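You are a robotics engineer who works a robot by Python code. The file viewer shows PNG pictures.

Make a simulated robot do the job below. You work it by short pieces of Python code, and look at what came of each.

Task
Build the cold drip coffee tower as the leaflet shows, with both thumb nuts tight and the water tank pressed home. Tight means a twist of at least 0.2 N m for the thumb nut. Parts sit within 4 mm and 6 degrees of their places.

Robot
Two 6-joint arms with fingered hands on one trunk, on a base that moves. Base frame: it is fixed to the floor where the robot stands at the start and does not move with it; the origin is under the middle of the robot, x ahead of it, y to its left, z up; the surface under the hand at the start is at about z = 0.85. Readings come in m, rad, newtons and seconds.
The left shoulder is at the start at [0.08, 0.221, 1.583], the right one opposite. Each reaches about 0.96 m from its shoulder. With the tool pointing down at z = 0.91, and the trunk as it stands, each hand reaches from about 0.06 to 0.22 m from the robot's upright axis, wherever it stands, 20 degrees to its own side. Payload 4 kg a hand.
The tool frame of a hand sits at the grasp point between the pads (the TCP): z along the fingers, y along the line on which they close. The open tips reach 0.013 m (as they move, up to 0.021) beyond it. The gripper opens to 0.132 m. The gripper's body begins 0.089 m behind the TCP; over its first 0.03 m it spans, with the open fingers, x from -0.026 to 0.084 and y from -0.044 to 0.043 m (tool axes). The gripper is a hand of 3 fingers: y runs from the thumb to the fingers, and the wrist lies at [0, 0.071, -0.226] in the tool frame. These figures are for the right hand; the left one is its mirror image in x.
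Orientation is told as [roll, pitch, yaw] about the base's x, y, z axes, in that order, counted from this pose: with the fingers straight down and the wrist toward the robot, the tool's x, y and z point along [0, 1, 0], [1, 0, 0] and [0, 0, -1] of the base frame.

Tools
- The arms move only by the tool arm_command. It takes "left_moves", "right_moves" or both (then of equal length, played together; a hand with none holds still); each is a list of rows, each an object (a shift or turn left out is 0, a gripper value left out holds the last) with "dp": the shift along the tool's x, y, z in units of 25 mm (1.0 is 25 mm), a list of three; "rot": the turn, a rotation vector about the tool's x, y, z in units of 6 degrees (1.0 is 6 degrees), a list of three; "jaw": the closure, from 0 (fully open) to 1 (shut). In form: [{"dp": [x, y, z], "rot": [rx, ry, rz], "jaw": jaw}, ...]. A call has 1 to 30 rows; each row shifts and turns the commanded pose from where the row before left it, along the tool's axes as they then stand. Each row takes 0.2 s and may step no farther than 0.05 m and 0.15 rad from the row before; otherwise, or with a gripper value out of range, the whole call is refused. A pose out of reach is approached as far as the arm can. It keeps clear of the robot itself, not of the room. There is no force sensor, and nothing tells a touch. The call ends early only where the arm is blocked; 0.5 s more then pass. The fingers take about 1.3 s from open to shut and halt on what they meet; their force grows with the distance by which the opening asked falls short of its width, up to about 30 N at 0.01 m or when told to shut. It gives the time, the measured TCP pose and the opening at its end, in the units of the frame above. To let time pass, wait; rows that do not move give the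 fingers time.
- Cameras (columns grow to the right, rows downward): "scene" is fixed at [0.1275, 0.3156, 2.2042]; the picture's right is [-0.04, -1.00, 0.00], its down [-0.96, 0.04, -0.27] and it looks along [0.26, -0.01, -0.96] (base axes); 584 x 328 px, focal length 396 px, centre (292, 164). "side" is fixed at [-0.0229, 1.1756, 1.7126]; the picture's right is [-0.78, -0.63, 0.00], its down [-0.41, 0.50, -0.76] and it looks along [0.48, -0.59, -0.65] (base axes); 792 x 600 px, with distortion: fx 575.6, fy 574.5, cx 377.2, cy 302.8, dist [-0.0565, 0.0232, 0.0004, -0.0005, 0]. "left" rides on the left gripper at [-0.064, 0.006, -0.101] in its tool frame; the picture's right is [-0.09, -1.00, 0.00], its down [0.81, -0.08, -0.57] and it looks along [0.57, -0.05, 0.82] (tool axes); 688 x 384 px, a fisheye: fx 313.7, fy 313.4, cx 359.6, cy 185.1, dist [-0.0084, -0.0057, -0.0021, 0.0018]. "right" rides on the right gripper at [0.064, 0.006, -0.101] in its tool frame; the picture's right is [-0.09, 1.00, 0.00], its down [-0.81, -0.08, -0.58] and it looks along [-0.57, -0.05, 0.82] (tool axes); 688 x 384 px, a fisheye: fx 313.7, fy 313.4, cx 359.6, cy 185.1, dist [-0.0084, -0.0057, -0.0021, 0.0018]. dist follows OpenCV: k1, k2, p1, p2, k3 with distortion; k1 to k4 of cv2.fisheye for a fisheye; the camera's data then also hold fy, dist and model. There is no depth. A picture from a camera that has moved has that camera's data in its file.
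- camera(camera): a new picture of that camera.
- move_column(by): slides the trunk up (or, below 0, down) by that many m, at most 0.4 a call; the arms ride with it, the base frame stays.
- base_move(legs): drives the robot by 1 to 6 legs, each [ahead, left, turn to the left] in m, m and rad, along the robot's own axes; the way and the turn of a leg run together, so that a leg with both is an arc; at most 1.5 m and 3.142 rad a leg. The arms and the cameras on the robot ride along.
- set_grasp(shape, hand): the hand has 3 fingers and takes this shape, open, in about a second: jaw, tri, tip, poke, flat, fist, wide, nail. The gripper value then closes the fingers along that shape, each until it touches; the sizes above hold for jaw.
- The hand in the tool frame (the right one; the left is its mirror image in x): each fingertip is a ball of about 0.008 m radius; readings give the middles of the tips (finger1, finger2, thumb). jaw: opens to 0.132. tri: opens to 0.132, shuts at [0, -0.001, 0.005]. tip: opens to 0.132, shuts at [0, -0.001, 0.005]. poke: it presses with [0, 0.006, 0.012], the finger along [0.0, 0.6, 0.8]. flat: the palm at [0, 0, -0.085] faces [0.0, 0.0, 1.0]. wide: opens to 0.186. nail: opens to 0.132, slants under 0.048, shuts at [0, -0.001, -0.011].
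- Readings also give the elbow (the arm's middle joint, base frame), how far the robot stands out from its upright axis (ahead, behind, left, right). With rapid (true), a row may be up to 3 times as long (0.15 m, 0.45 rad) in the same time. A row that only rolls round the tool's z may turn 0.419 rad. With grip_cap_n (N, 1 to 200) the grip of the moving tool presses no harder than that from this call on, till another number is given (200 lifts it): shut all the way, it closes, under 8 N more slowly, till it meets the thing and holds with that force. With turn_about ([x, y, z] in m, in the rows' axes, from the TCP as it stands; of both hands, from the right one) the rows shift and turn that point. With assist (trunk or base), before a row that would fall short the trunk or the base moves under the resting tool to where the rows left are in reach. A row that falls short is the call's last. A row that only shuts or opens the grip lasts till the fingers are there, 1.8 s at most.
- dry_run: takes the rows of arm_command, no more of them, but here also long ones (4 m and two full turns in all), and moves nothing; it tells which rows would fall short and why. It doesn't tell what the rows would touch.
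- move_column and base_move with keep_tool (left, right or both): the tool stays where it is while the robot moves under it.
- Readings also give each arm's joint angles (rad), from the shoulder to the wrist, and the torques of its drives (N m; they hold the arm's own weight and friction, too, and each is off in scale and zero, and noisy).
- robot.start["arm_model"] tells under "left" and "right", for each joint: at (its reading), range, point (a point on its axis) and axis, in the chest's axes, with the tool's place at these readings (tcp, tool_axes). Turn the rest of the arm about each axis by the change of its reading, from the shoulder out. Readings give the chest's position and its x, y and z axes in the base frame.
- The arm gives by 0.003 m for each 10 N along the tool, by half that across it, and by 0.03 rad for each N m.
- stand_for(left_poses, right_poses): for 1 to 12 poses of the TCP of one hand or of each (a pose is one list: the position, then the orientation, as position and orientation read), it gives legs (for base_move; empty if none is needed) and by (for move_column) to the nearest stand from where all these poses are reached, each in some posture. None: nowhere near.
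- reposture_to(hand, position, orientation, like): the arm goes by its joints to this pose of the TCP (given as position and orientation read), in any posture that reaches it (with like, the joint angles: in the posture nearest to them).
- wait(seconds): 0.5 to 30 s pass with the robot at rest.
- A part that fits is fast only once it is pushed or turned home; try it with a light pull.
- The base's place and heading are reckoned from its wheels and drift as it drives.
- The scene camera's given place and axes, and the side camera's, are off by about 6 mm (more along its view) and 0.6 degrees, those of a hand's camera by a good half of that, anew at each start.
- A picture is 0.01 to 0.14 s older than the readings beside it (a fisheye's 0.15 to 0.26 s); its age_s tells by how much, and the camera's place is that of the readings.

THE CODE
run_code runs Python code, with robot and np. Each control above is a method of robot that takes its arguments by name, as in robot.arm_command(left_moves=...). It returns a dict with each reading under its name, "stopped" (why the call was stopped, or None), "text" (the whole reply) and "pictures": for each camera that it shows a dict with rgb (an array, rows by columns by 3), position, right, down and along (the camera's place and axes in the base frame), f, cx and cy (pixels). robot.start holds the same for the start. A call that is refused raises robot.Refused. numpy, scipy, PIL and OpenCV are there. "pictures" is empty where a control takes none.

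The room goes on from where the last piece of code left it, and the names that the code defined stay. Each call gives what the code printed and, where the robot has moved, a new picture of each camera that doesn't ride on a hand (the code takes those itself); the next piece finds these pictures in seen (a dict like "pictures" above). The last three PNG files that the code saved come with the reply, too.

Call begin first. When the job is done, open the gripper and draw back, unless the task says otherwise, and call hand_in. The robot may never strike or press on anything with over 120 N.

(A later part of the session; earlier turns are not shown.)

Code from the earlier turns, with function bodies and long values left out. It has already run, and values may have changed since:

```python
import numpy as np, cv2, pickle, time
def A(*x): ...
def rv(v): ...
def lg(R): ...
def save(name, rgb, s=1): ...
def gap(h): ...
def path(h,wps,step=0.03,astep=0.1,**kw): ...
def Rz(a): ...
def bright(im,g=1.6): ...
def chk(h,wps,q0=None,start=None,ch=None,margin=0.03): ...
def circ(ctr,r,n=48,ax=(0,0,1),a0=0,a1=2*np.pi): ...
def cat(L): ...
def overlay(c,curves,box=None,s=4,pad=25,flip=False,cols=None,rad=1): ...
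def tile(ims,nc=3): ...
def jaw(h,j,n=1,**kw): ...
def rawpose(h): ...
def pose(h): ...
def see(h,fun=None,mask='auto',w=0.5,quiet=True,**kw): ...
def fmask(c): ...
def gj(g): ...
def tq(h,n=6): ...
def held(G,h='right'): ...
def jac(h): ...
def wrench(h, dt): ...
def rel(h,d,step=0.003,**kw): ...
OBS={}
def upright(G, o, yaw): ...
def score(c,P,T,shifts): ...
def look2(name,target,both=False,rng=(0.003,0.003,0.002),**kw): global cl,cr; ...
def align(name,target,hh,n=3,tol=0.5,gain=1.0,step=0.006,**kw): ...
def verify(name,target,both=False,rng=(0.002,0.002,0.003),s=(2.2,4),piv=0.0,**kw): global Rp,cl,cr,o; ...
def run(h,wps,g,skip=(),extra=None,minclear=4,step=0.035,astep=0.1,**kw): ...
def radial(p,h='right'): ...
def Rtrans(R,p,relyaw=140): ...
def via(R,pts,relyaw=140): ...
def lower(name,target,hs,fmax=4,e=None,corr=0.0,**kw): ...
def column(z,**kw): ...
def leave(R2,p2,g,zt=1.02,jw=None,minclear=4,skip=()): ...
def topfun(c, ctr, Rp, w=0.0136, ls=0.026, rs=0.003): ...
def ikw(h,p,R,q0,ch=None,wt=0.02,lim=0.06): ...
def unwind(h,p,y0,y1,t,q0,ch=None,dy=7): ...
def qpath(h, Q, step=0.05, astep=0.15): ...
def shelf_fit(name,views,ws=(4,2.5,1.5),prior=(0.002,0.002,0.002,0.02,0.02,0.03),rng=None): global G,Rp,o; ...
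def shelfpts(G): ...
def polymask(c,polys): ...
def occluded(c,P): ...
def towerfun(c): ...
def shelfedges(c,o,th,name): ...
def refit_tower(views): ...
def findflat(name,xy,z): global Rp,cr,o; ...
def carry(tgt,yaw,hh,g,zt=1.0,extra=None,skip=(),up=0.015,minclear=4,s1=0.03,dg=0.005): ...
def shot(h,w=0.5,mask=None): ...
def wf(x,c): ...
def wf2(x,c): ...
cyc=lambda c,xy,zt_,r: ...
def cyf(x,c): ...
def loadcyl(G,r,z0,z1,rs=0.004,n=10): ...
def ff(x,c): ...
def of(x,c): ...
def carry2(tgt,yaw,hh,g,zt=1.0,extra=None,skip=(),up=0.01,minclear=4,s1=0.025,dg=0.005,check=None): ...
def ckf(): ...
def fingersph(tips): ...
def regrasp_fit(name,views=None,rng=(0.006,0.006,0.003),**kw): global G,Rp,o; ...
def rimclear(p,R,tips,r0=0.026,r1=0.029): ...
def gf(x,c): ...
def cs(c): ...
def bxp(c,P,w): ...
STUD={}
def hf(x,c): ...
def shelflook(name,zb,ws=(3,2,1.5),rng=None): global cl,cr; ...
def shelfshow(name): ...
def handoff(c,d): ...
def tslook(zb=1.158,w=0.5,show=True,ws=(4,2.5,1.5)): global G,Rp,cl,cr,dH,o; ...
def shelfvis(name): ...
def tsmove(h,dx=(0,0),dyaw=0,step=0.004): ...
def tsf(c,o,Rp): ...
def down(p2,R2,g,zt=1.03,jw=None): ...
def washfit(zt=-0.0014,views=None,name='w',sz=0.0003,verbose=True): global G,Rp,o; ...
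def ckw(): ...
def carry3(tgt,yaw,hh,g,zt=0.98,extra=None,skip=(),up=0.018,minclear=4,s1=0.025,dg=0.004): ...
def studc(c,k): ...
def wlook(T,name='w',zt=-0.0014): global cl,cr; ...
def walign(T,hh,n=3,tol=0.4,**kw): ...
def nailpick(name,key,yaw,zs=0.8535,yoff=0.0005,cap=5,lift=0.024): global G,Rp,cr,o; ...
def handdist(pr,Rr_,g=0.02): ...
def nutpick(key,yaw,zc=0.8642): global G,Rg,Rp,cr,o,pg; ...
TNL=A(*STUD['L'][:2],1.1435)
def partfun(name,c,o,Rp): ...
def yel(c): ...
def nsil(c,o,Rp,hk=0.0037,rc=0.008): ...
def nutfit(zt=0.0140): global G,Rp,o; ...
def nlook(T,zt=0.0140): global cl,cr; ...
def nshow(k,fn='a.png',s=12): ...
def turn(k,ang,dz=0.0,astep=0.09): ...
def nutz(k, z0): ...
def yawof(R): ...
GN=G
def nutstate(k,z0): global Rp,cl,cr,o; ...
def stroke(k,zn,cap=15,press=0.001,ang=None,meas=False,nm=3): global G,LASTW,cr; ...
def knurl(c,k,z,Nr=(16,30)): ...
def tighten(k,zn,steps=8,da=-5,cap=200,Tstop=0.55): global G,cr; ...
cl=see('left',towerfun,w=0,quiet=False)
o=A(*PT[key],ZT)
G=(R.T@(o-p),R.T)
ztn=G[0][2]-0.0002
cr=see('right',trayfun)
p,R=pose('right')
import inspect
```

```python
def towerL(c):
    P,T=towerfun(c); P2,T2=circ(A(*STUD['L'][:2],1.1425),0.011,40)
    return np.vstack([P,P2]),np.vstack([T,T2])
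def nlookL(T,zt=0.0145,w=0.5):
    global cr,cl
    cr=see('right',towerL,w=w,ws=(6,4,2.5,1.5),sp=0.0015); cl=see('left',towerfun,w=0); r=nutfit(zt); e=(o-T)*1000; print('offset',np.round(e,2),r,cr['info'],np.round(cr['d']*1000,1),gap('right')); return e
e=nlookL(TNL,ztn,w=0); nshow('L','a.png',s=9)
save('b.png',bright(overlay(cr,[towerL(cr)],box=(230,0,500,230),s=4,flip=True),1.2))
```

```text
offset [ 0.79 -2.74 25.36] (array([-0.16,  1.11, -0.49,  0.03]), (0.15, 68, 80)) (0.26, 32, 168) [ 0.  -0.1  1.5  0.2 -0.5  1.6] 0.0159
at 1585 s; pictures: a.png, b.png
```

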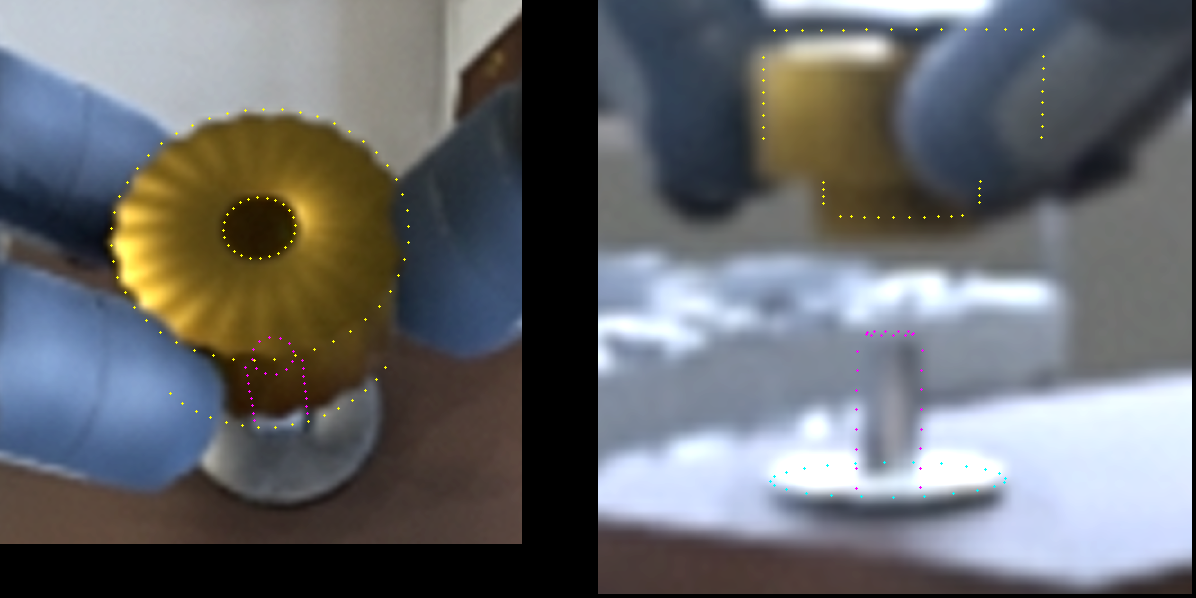

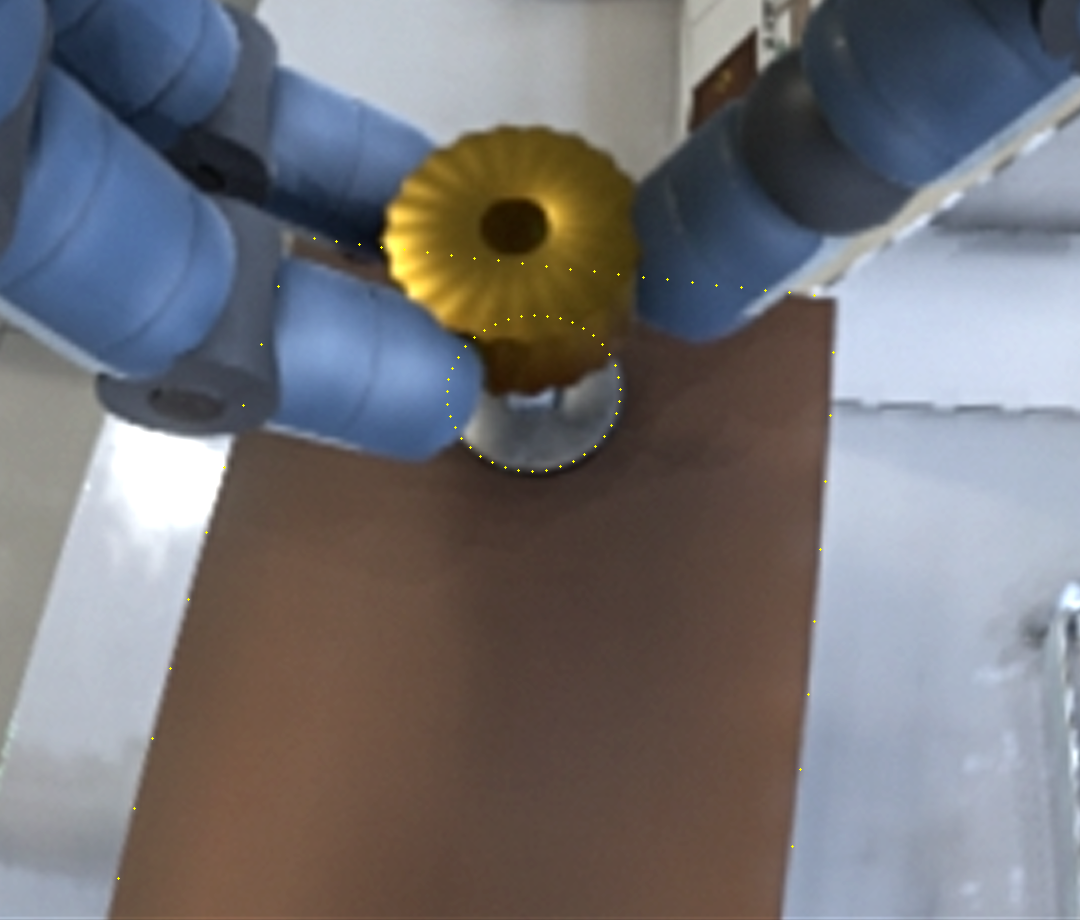

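```python
T0=tq('right',3)
rel('right',A(-0.0008,0.0012,-0.0062),0.002)
e=nlookL(TNL,ztn,w=0); print(np.round(wrench('right',tq('right',2)-T0),2)); nshow('L','a.png',s=9)
print(rawpose('right')[0], cl['position'] if 'position' in cl else cl.keys())
```

```text
offset [ 0.57 -1.65 19.81] (array([-0.15,  1.12, -0.5 ,  0.03]), (0.12, 66, 80)) (0.46, 24, 168) [-0.6  0.3  3.1  0.2 -0.2  1.3] 0.0159
[ 0.94 -0.3   0.38 -0.    0.34 -0.03]
[0.6393 0.5231 1.1754] [0.4821 0.7422 1.1835]
at 1589 s; pictures: scene, side, a.png
```

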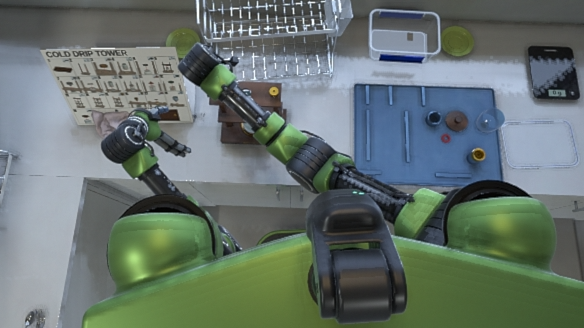

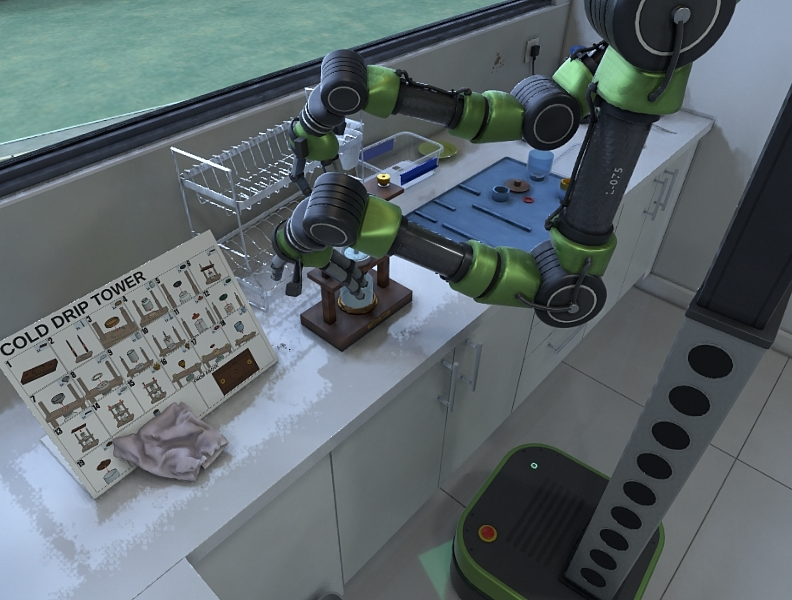

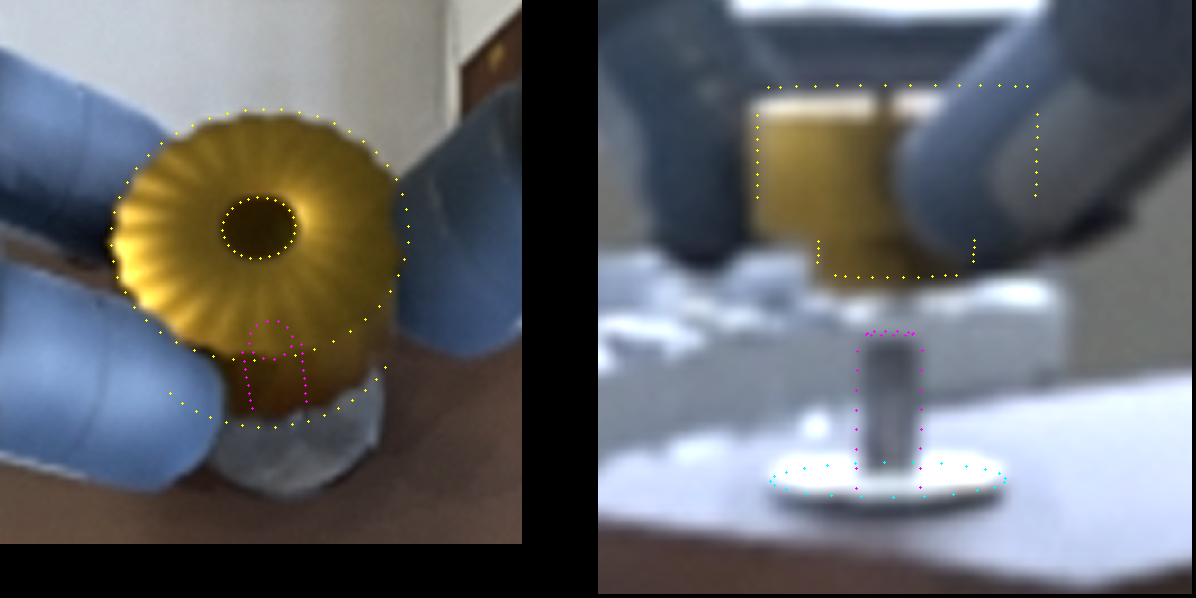

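```python
rel('right',A(-0.0003,0.0004,-0.003),0.002)
T0=tq('right',3)
for i in range(9):
    rel('right',A(0,0,-0.0015),0.002); w=wrench('right',tq('right',2)-T0)
    print(np.round(rawpose('right')[0],4),np.round((held(G)[0]-TNL)*1000,1),np.round(w[:3],1),gap('right'))
    if w[2]<-2.5 or np.hypot(w[0],w[1])>3: break
e=nlookL(TNL,ztn,w=0); nshow('L','a.png',s=9)
```

```text
[0.6381 0.5249 1.1715] [ 0.5  0.1 13.6] [-0.3  1.4 -0.5] 0.016
[0.6368 0.5243 1.1695] [-0.8 -0.5 11.6] [-1.6 -0.  -0.4] 0.016
[0.6382 0.5242 1.1675] [ 0.6 -0.6  9.6] [ 2.6  2.3 -1.2] 0.0156
offset [ 0.23 -1.27 11.16] (array([ 0.18,  1.33, -0.4 ,  0.08]), (0.2, 67, 80)) (0.18, 24, 168) [ 0.5 -0.1  1.7  0.  -0.2  1. ] 0.0156
at 1596 s; pictures: scene, side, a.png
```

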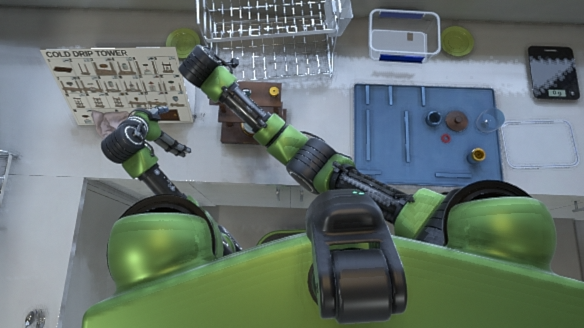

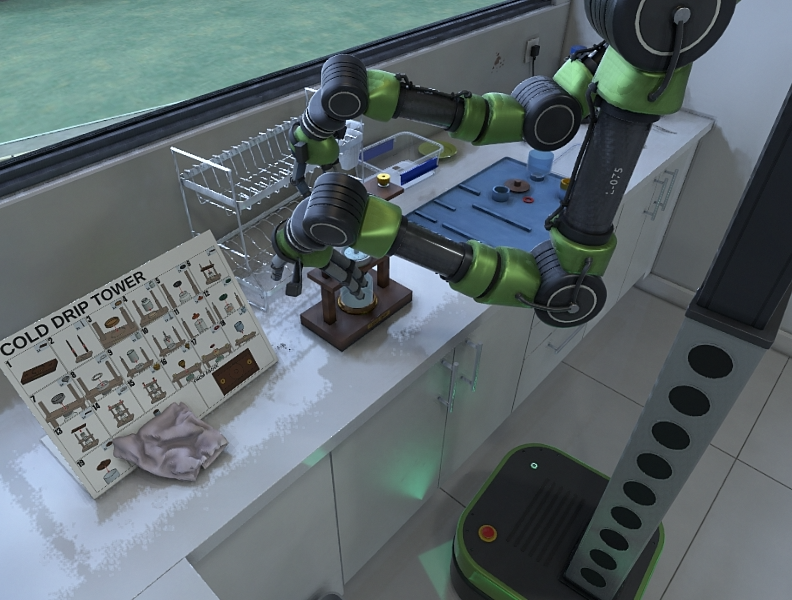

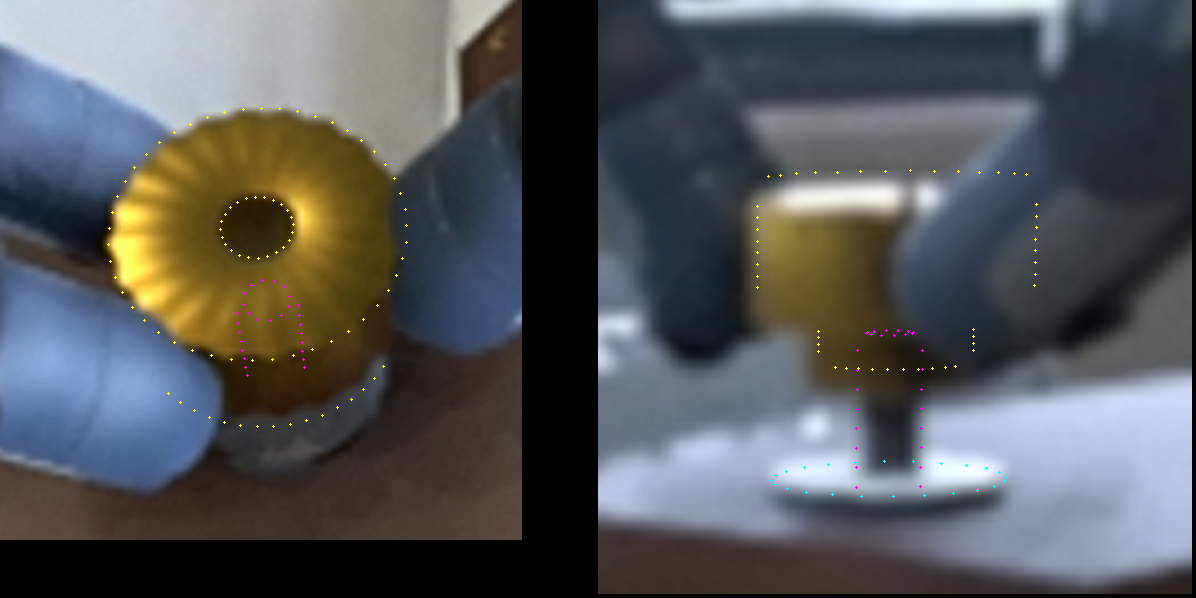

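```python
for i in range(6):
    rel('right',A(0,0,-0.0014),0.002); w=wrench('right',tq('right',2)-T0)
    print(np.round(rawpose('right')[0],4),np.round((held(G)[0]-TNL)*1000,1),np.round(w[:3],1),gap('right'))
    if w[2]<-2.8 or np.hypot(w[0],w[1])>4.5: break
e=nlookL(TNL,ztn,w=0); nshow('L','a.png',s=9); print(cl['info'],np.round(cl['d']*1000,1))
```

```text
[0.6384 0.5241 1.1667] [ 0.6 -1.1  8.8] [-1.6 -1.2  0.2] 0.0157
[0.6384 0.5249 1.1647] [ 0.6 -0.3  6.8] [-2.4  0.7  0.7] 0.0157
[0.6387 0.5246 1.1637] [ 0.9 -0.6  5.8] [-0.3 -0.3  1.7] 0.0157
[0.6383 0.5234 1.1613] [ 0.6 -1.8  3.4] [-1.9 -0.5 -2.9] 0.016
offset [-0.1   0.25  5.66] (array([-0.28,  1.31, -0.33,  0.12]), (0.23, 63, 80)) (0.25, 25, 168) [-0.3  1.4  1.6 -0.1  0.1  0.4] 0.016
(0.34, 460, 659) [ 0.1 -0.4 -1.3  1.3  0.5  0.6]
at 1602 s; pictures: scene, side, a.png
```

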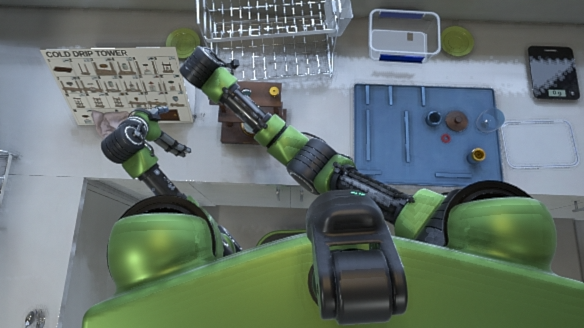

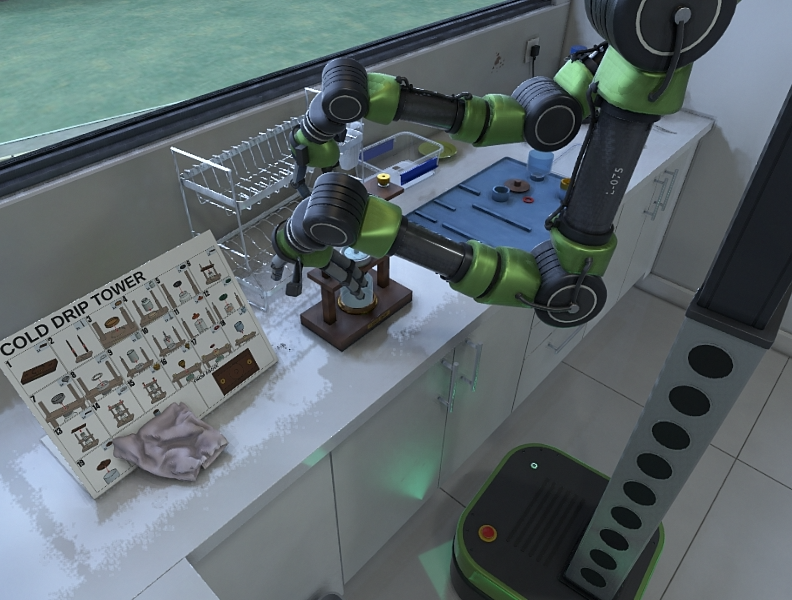

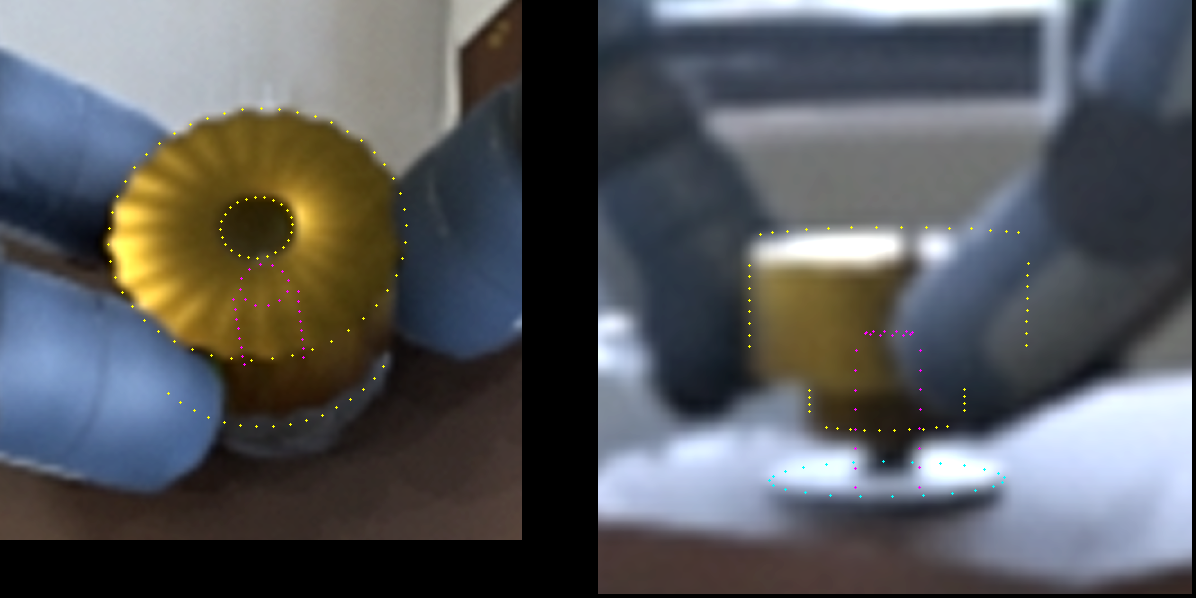

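```python
print(yawof(pose('right')[1]))
rel('right',A(0,0,-0.001),0.002); print(np.round(wrench('right',tq('right',2)-T0),1))
turn('L',-60); t1=tq('right',3); print(yawof(rawpose('right')[1]),gap('right'))
jaw('right',gj(0.030)); t2=tq('right',3); print(np.round(wrench('right',t1-t2),2))
OBS['nutL']=(*STUD['L'][:2],0.013,1.14,1.165)
cr=see('right',towerL,w=0,ws=(6,4,2.5,1.5),sp=0.0015); cl=see('left',towerfun,w=0)
x,info=nutz('L',1.1475); o=A(*STUD['L'][:2],0)+x; Rp=np.eye(3); print((x-A(0,0,1.1435))*1000,info,cr['info'],np.round(cr['d']*1000,1)); nshow('L','a.png',s=9)
```

```text
189.7032714437489
[-0.5 -0.6 -4.5  0.  -0.4 -0. ]
129.83223637664454 0.0161
[ 1.22  0.21 -5.21 -0.23  0.18 -0.02]
[-0.4969 -0.7191  5.4035] (0.22, 64, 80) (0.39, 86, 232) [-0.2 -0.3  2.  -0.9 -1.8 -0.7]
at 1612 s; pictures: scene, side, a.png
```

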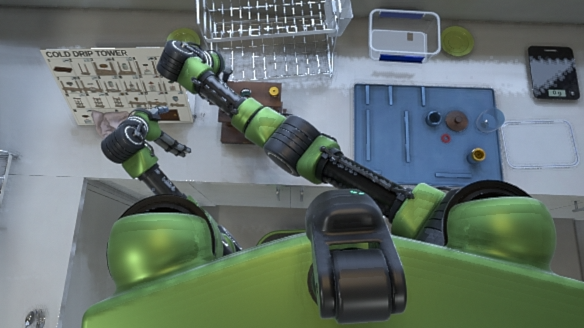

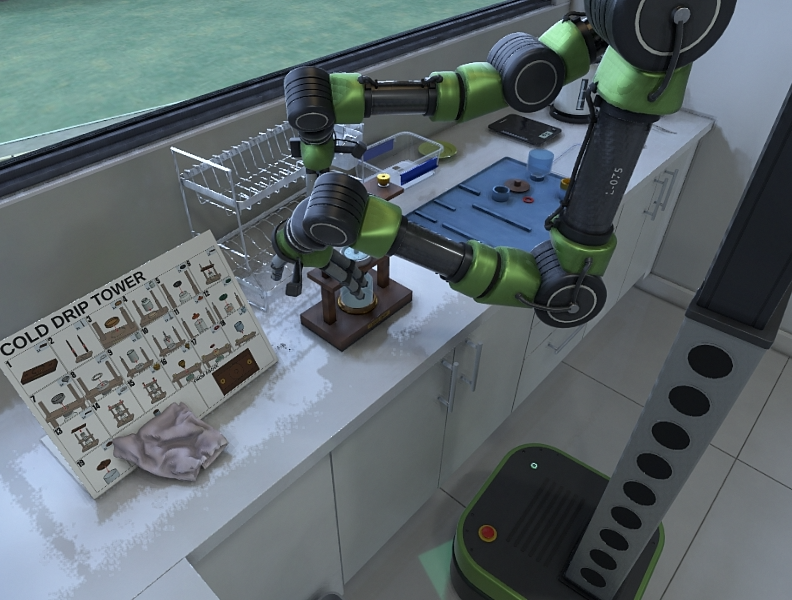

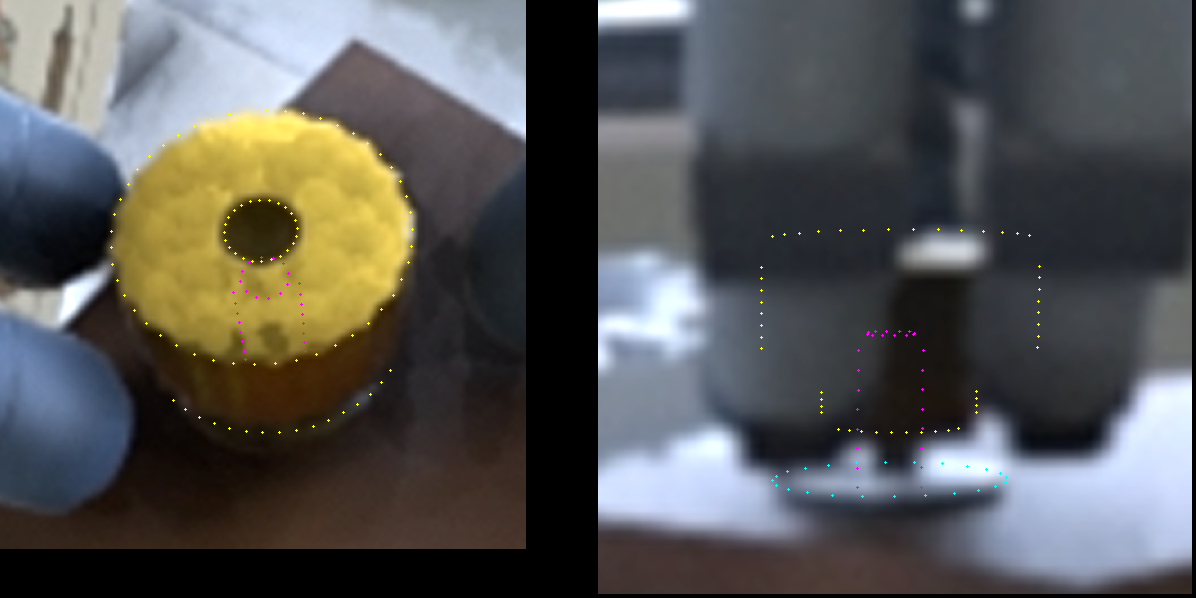

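```python
nutstate0=nutstate
def nutstateL(k,z0):
    global cr,cl,o,Rp
    oo=A(*STUD[k][:2],z0+0.0167)
    def f(c):
        P,T=towerfun(c); P2,T2=cat([circ(oo,0.0126,48),circ(oo,0.0033,32)])
        return np.vstack([P,P2]),np.vstack([T,T2])
    c=shot('right'); m=fmask(c).astype(np.uint8)
    cr=see('right',f,w=0.4,ws=(5,3,2,1.5),sp=0.001)
    x,info=nutz(k,z0); o=A(*STUD[k][:2],0)+x; Rp=np.eye(3); return x,(info,cr['info'],np.round(cr['d'][:3]*1000,1))
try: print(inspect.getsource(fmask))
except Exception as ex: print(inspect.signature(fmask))
zn=1.1435+0.0046
pp,Rr=upright(GN,A(*STUD['L'][:2],zn-0.0002),208); p,R=pose('right')
print(chk('right',[(0.5*(p+pp)+A(0,0,0.0005),rv(0.5*lg(Rr@R.T))@R),(pp,Rr)],margin=0.0), pp-p)
r=path('right',[(0.5*(p+pp)+A(0,0,0.0005),rv(0.5*lg(Rr@R.T))@R),(pp,Rr)],0.01,0.145); print(r['stopped'],'out of reach' in r['text'])
G=GN
x,info=nutstate0('L',zn); print((x-A(0,0,1.1435))*1000,info,cr['info'],np.round(cr['d']*1000,1),(held(G)[0]-o)*1000)
cl=see('left',towerfun,w=0); nshow('L','a.png',s=9)
save('b.png',bright(overlay(cr,[towerL(cr)],box=(130,0,600,330),s=2.3,flip=True),1.2))
```

```text
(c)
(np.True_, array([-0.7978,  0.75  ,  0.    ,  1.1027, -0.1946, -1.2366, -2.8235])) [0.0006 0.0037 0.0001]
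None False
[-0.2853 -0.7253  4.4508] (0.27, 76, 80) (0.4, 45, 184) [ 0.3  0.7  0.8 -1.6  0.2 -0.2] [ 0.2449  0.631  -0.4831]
at 1615 s; pictures: scene, side, a.png, b.png
```

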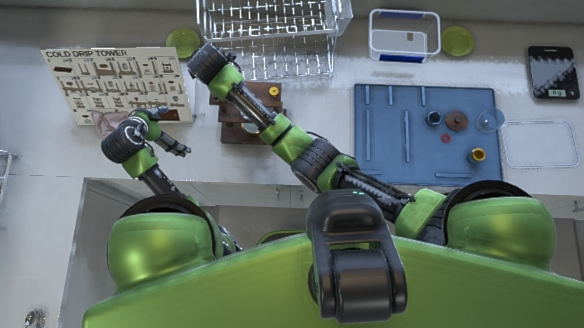

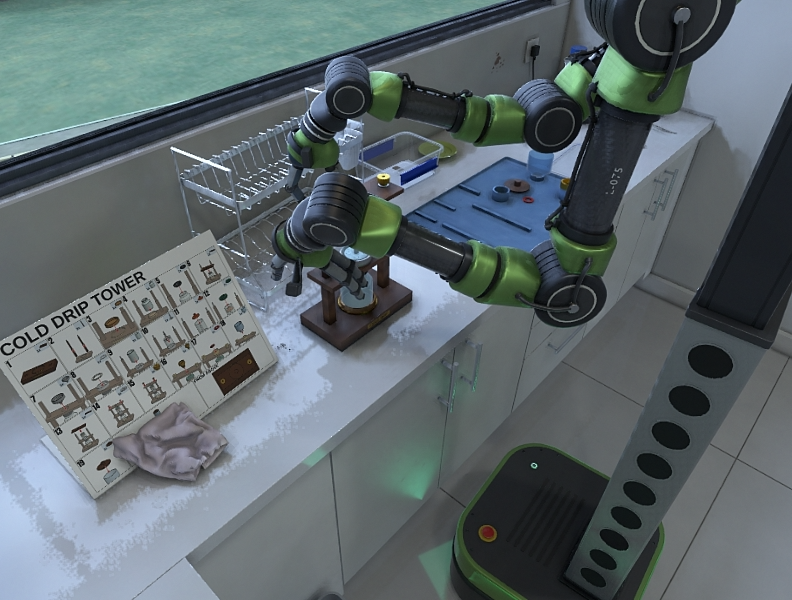

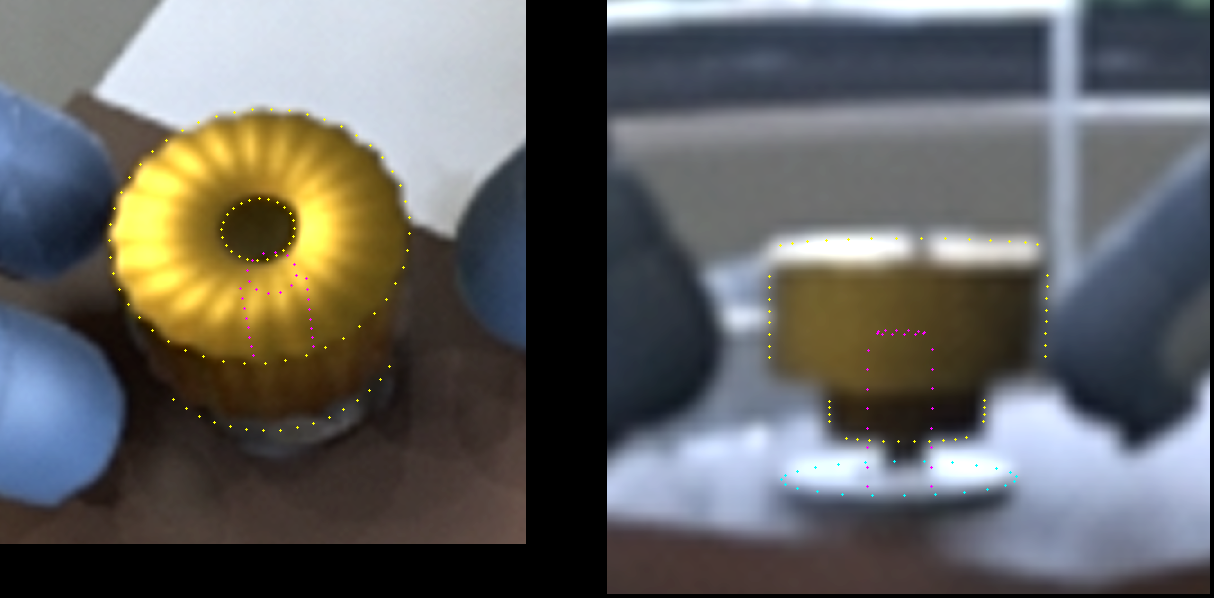

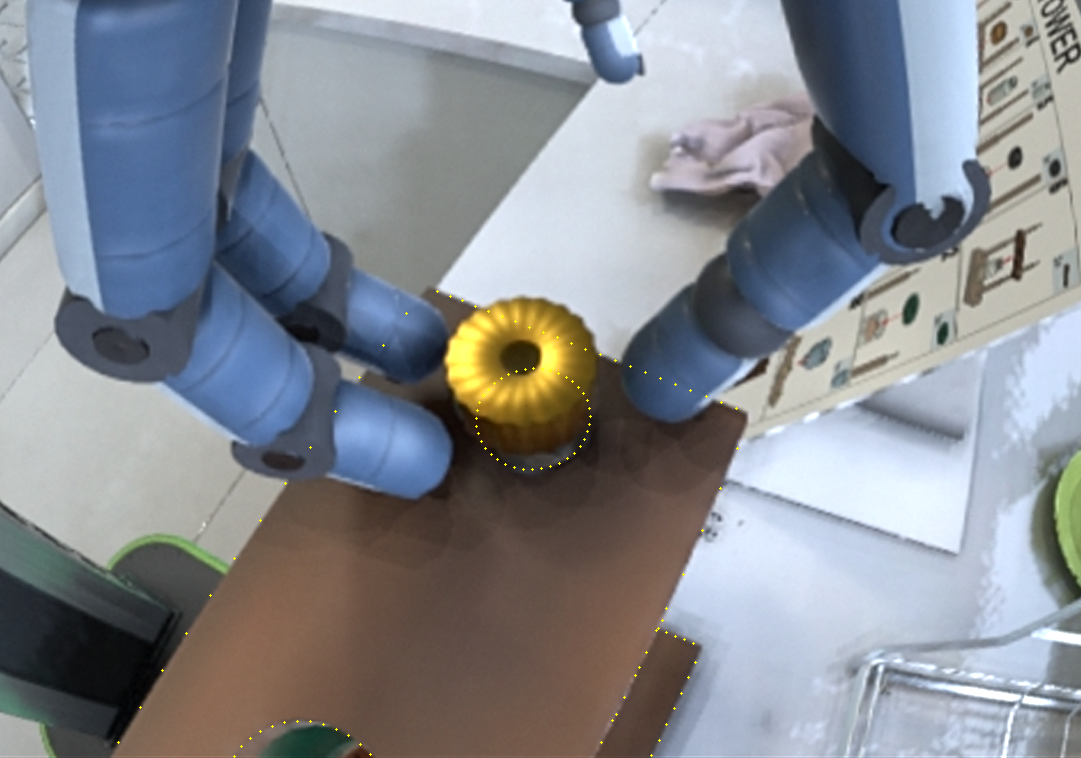

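```python
zn=x[2]
for i in range(5):
    zn=stroke('L',zn,press=0.0005,meas=True)
    if LASTW[5]<-0.18: break
cl=see('left',towerfun,w=0); print(cl['info'],np.round(cl['d']*1000,1)); nshow('L','a.png',s=9)
```

```text
gap 0.0171 yaw end 127.9 open 127.8 w [ 0.24 -1.17  2.08  0.3   0.06  0.01] dq [-0.09 -0.01  0.02] nut [-0.58 -0.53  4.08] (0.21, 70, 80) t 1628.7
gap 0.0175 yaw end 128.2 open 128.2 w [ 2.18  2.04  2.6  -0.46  0.4  -0.19] dq [-0.22  0.03  0.06] nut [-0.2  -0.33  3.98] (0.22, 74, 80) t 1642.4
(0.33, 467, 659) [ 0.2 -0.5 -1.1  1.5  0.4  0.4]
at 1642 s; pictures: scene, side, a.png
```

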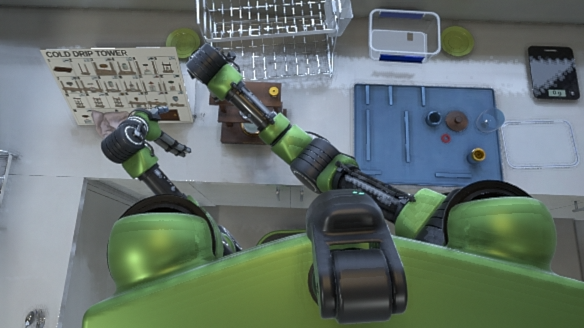

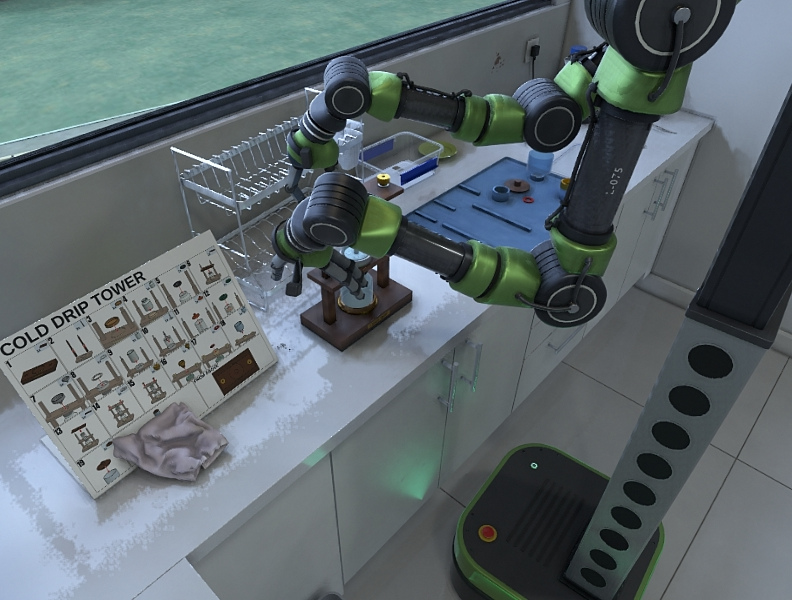

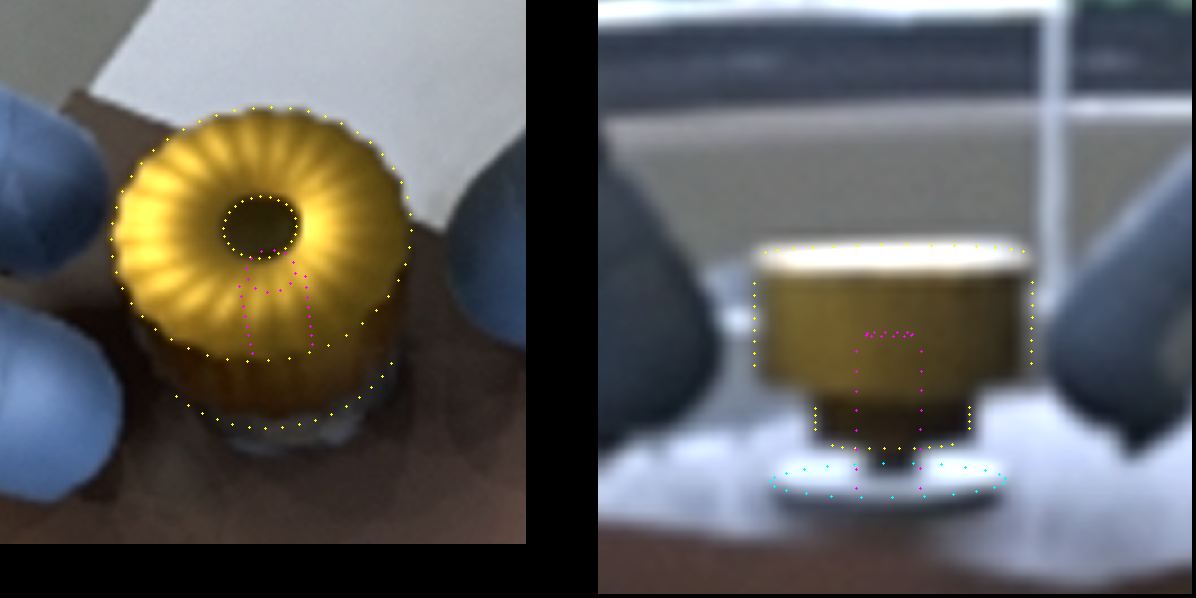

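```python
for i in range(7):
    zn=stroke('L',zn,press=0.001,meas=True,nm=2)
    if LASTW[5]<-0.18 and zn<1.1435+0.0022: break
cl=see('left',towerfun,w=0); print(cl['info'],np.round(cl['d']*1000,1)); nshow('L','a.png',s=9)
```

```text
gap 0.0176 yaw end 128.0 open 128.1 w [ 0.55  0.5  -0.3  -0.21  0.23 -0.05] dq [ 0.03 -0.12 -0.08] nut [-0.53 -0.17  3.29] (0.19, 79, 80) t 1654.0
gap 0.0154 yaw end 127.8 open 127.8 w [ 1.14  0.68 -1.61 -0.24  0.37 -0.1 ] dq [ 0.12 -0.12 -0.06] nut [-0.35 -0.66  3.47] (0.28, 75, 80) t 1665.8
gap 0.0152 yaw end 128.2 open 128.2 w [-1.23 -1.99  3.03  0.51 -0.21  0.17] dq [-0.08 -0.   -0.04] nut [-0.34 -0.6   3.24] (0.23, 78, 80) t 1677.8
gap 0.0180 yaw end 127.7 open 127.5 w [-2.17 -2.31  0.03  0.41 -0.57  0.23] dq [-0.14  0.   -0.05] nut [-0.54 -0.34  2.45] (0.24, 69, 80) t 1689.6
gap 0.0167 yaw end 128.2 open 128.2 w [-0.46 -2.14  0.55  0.47 -0.07  0.08] dq [-0.02 -0.04 -0.02] nut [-0.54 -0.6   2.8 ] (0.23, 73, 80) t 1701.5
gap 0.0175 yaw end 127.7 open 127.8 w [-1.06 -0.98 -0.58  0.25 -0.24 -0.03] dq [ 0.04 -0.05  0.1 ] nut [-0.36 -0.47  2.7 ] (0.17, 72, 80) t 1713.5
gap 0.0178 yaw end 127.8 open 127.7 w [ 1.07  0.44 -0.73 -0.05  0.11  0.  ] dq [-0.02  0.15  0.03] nut [-0.2  -0.64  2.54] (0.23, 75, 80) t 1725.4
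(0.33, 462, 659) [ 0.2 -0.5 -1.2  1.6  0.4  0.4]
at 1725 s; pictures: scene, side, a.png
```

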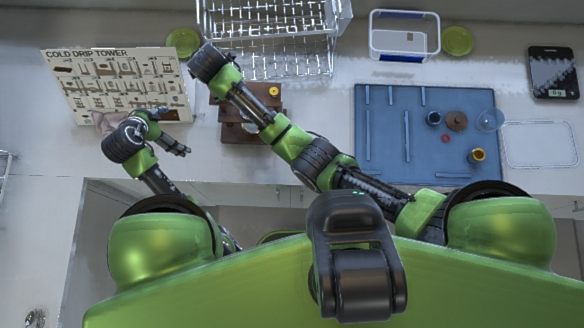

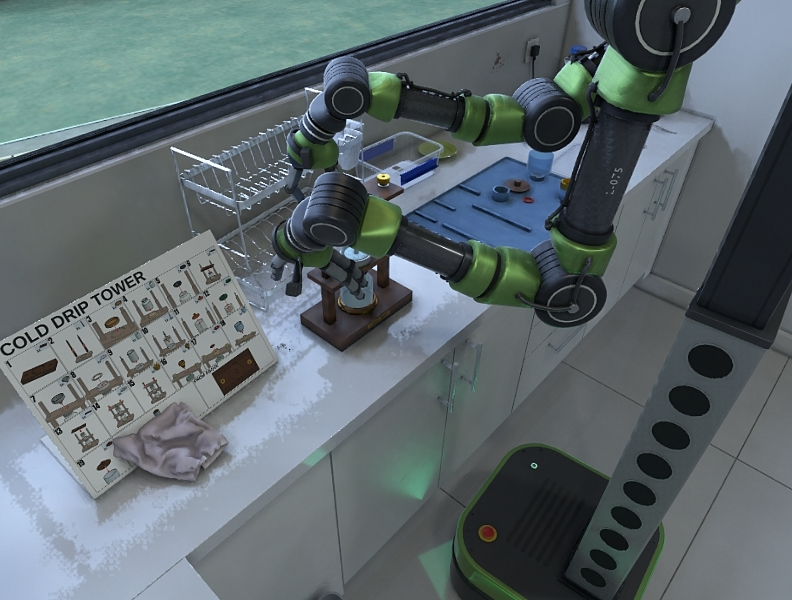

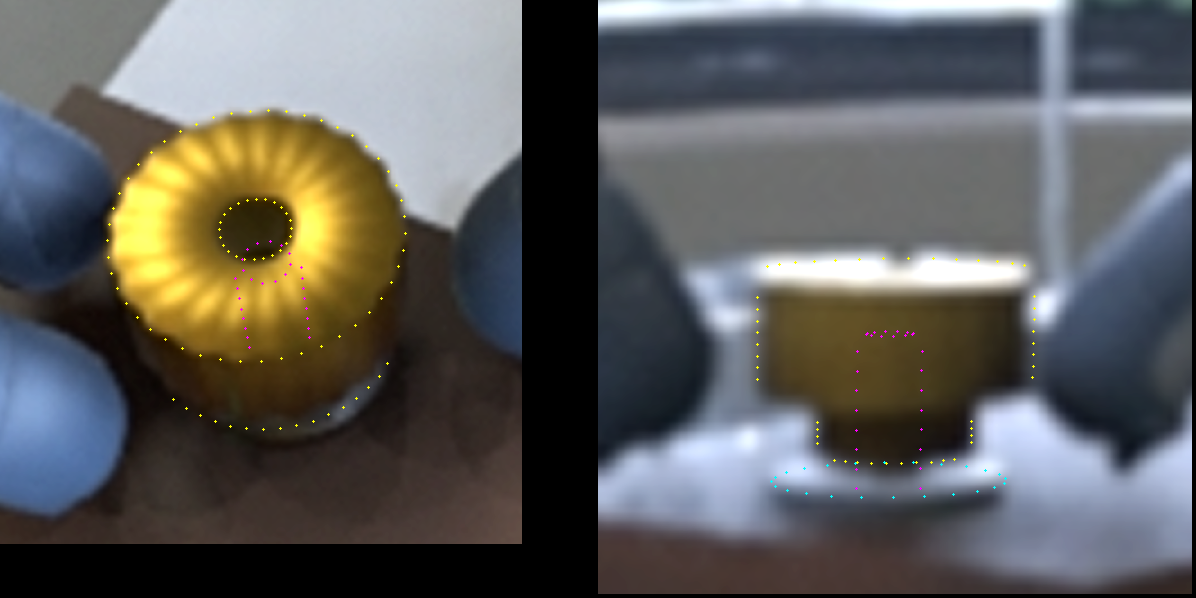

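```python
for i in range(6):
    zn=stroke('L',zn,press=0.001,meas=True,nm=3)
    if LASTW[5]<-0.2 and zn<1.1435+0.0020: break
cl=see('left',towerfun,w=0); print(cl['info'],np.round(cl['d']*1000,1)); nshow('L','a.png',s=9)
print(np.round(jac('right')[:, -3:],3))
```

```text
gap 0.0189 yaw end 128.2 open 128.2 w [-0.21 -0.8   0.24  0.26 -0.12  0.02] dq [-0.02  0.08  0.08] nut [-0.86 -0.08  1.7 ] (0.21, 77, 80) t 1738.4
gap 0.0170 yaw end 128.2 open 128.2 w [ 1.98  2.    1.38 -0.49  0.38 -0.2 ] dq [-0.16  0.    0.05] nut [-0.28 -0.02  1.51] (0.26, 73, 80) t 1752.8
gap 0.0161 yaw end 127.9 open 127.9 w [ 2.23  0.99  2.19 -0.19  0.46 -0.11] dq [-0.14  0.05  0.02] nut [-0.36 -0.04  1.32] (0.2, 76, 80) t 1766.9
gap 0.0178 yaw end 127.7 open 127.7 w [-1.76 -2.32 -0.56  0.51 -0.39  0.18] dq [ 0.03 -0.01 -0.02] nut [-0.33 -0.11  1.5 ] (0.22, 74, 80) t 1779.9
gap 0.0193 yaw end 128.1 open 128.2 w [ 1.11  0.73 -1.82 -0.28  0.18 -0.13] dq [-0.02 -0.05  0.03] nut [-0.22 -0.42  1.54] (0.23, 73, 80) t 1792.5
gap 0.0155 yaw end 127.8 open 127.9 w [ 0.89  0.39 -0.17 -0.04  0.24 -0.1 ] dq [ 0.07 -0.01  0.03] nut [-0.26 -0.84  1.12] (0.27, 73, 80) t 1805.6
(0.34, 470, 659) [ 0.3 -0.3 -1.3  1.1  0.5 -0.1]
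[[-0.166  0.159 -0.042]
 [ 0.167  0.163  0.08 ]
 [-0.019  0.057 -0.001]
 [ 0.66   0.666  0.538]
 [ 0.691 -0.72   0.279]
 [ 0.294  0.198 -0.795]]
at 1806 s; pictures: scene, side, a.png
```

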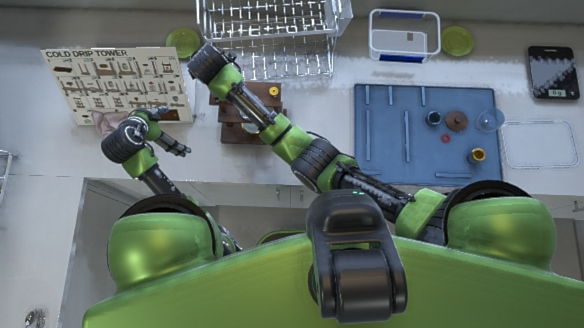

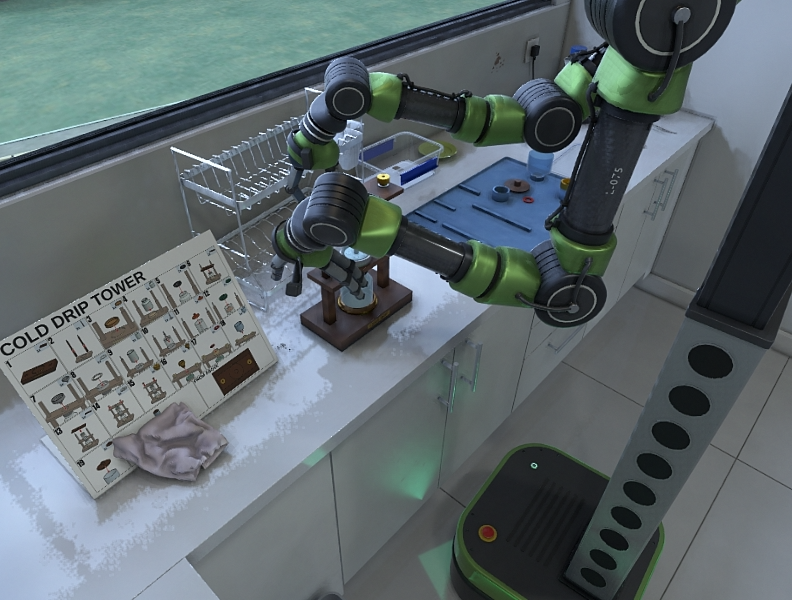

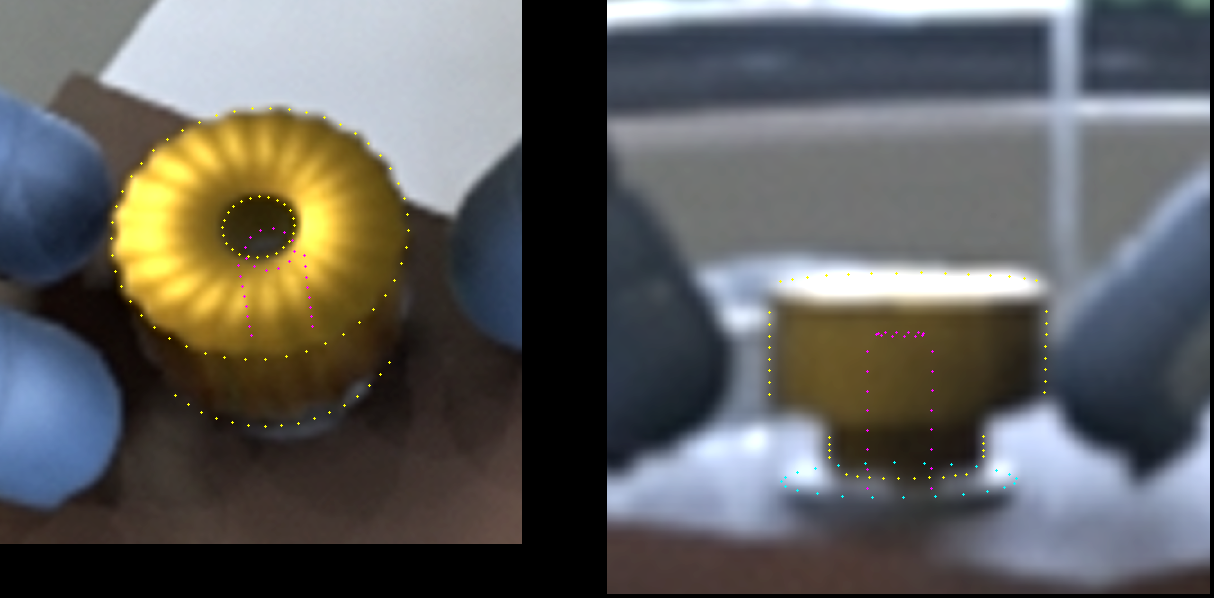

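```python
for i in range(2):
    zn=stroke('L',zn,press=0.001,meas=True,nm=3)
cl=see('left',towerfun,w=0); print(cl['info'],np.round(cl['d']*1000,1)); nshow('L','a.png',s=9)
ims=tighten('L',zn,cap=15)
cl=see('left',towerfun,w=0); print(cl['info'],np.round(cl['d']*1000,1))
```

```text
gap 0.0161 yaw end 127.9 open 127.9 w [-0.16  0.38 -0.34 -0.01 -0.01  0.01] dq [0.09 0.05 0.01] nut [-0.14 -0.58  0.9 ] (0.25, 78, 80) t 1818.1
gap 0.0183 yaw end 128.0 open 127.8 w [ 1.08  1.73 -1.25 -0.52  0.17 -0.27] dq [-0.08 -0.11  0.11] nut [-0.21 -0.52  0.73] (0.22, 76, 80) t 1831.0
(0.35, 463, 659) [ 0.2 -0.3 -1.2  1.3  0.8  0.6]
gap 0.0171
yaw 203.0 w [ 0.06  1.12  1.31 -0.08  0.16  0.02] dq [0.21 0.1  0.07] loc [ 0.6 -0.9 -0.8 -1.1  0.   0.4] 21 gap 0.0171
yaw 198.3 w [-1.9   0.85  3.03 -0.06 -0.48 -0.13] dq [-0.05  0.26  0.1 ] loc [ 0.7 -0.4  0.2 -0.7 -0.4  0.2] 19 gap 0.0169
yaw 193.3 w [ 0.13  1.65  2.67 -0.07  0.12 -0.13] dq [0.17 0.25 0.22] loc [-0.6  0.3  1.1 -0.1  2.8 -0.1] 24 gap 0.0167
yaw 188.5 w [-0.46  2.23  3.92 -0.21 -0.03 -0.3 ] dq [0.05 0.26 0.32] loc [ 1.  -0.   1.2 -0.5  0.   0.2] 12 gap 0.0163
yaw 183.2 w [-0.25  3.6   3.05 -0.52 -0.07 -0.29] dq [0.04 0.3  0.24] loc [ 0.2  0.1  1.3 -0.5  0.2  0.4] 15 gap 0.0162
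yaw 178.5 w [-0.04  3.16  2.86 -0.42  0.01 -0.25] dq [0.06 0.25 0.23] loc [-0.1  0.4  1.8 -0.5  0.3 -0. ] 15 gap 0.0162
yaw 173.1 w [ 1.25  4.13  2.02 -0.5   0.14 -0.34] dq [0.05 0.38 0.35] loc [ 0.6 -0.   1.2 -0.6 -0.1  0.8] 12 gap 0.0163
yaw 168.5 w [-0.48  0.81  3.51  0.17 -0.04 -0.04] dq [0.1  0.26 0.2 ] loc [-0.6 -0.4  0.5 -0.5  0.3  0.1] 12 gap 0.0158
on letting go [ 0.42  2.55  2.36 -0.17  0.06 -0.33] [0.08 0.24 0.39]
(0.36, 450, 659) [ 0.2 -0.6 -1.1  1.3  0.4  0.7]
at 1881 s; pictures: scene, side, a.png
```

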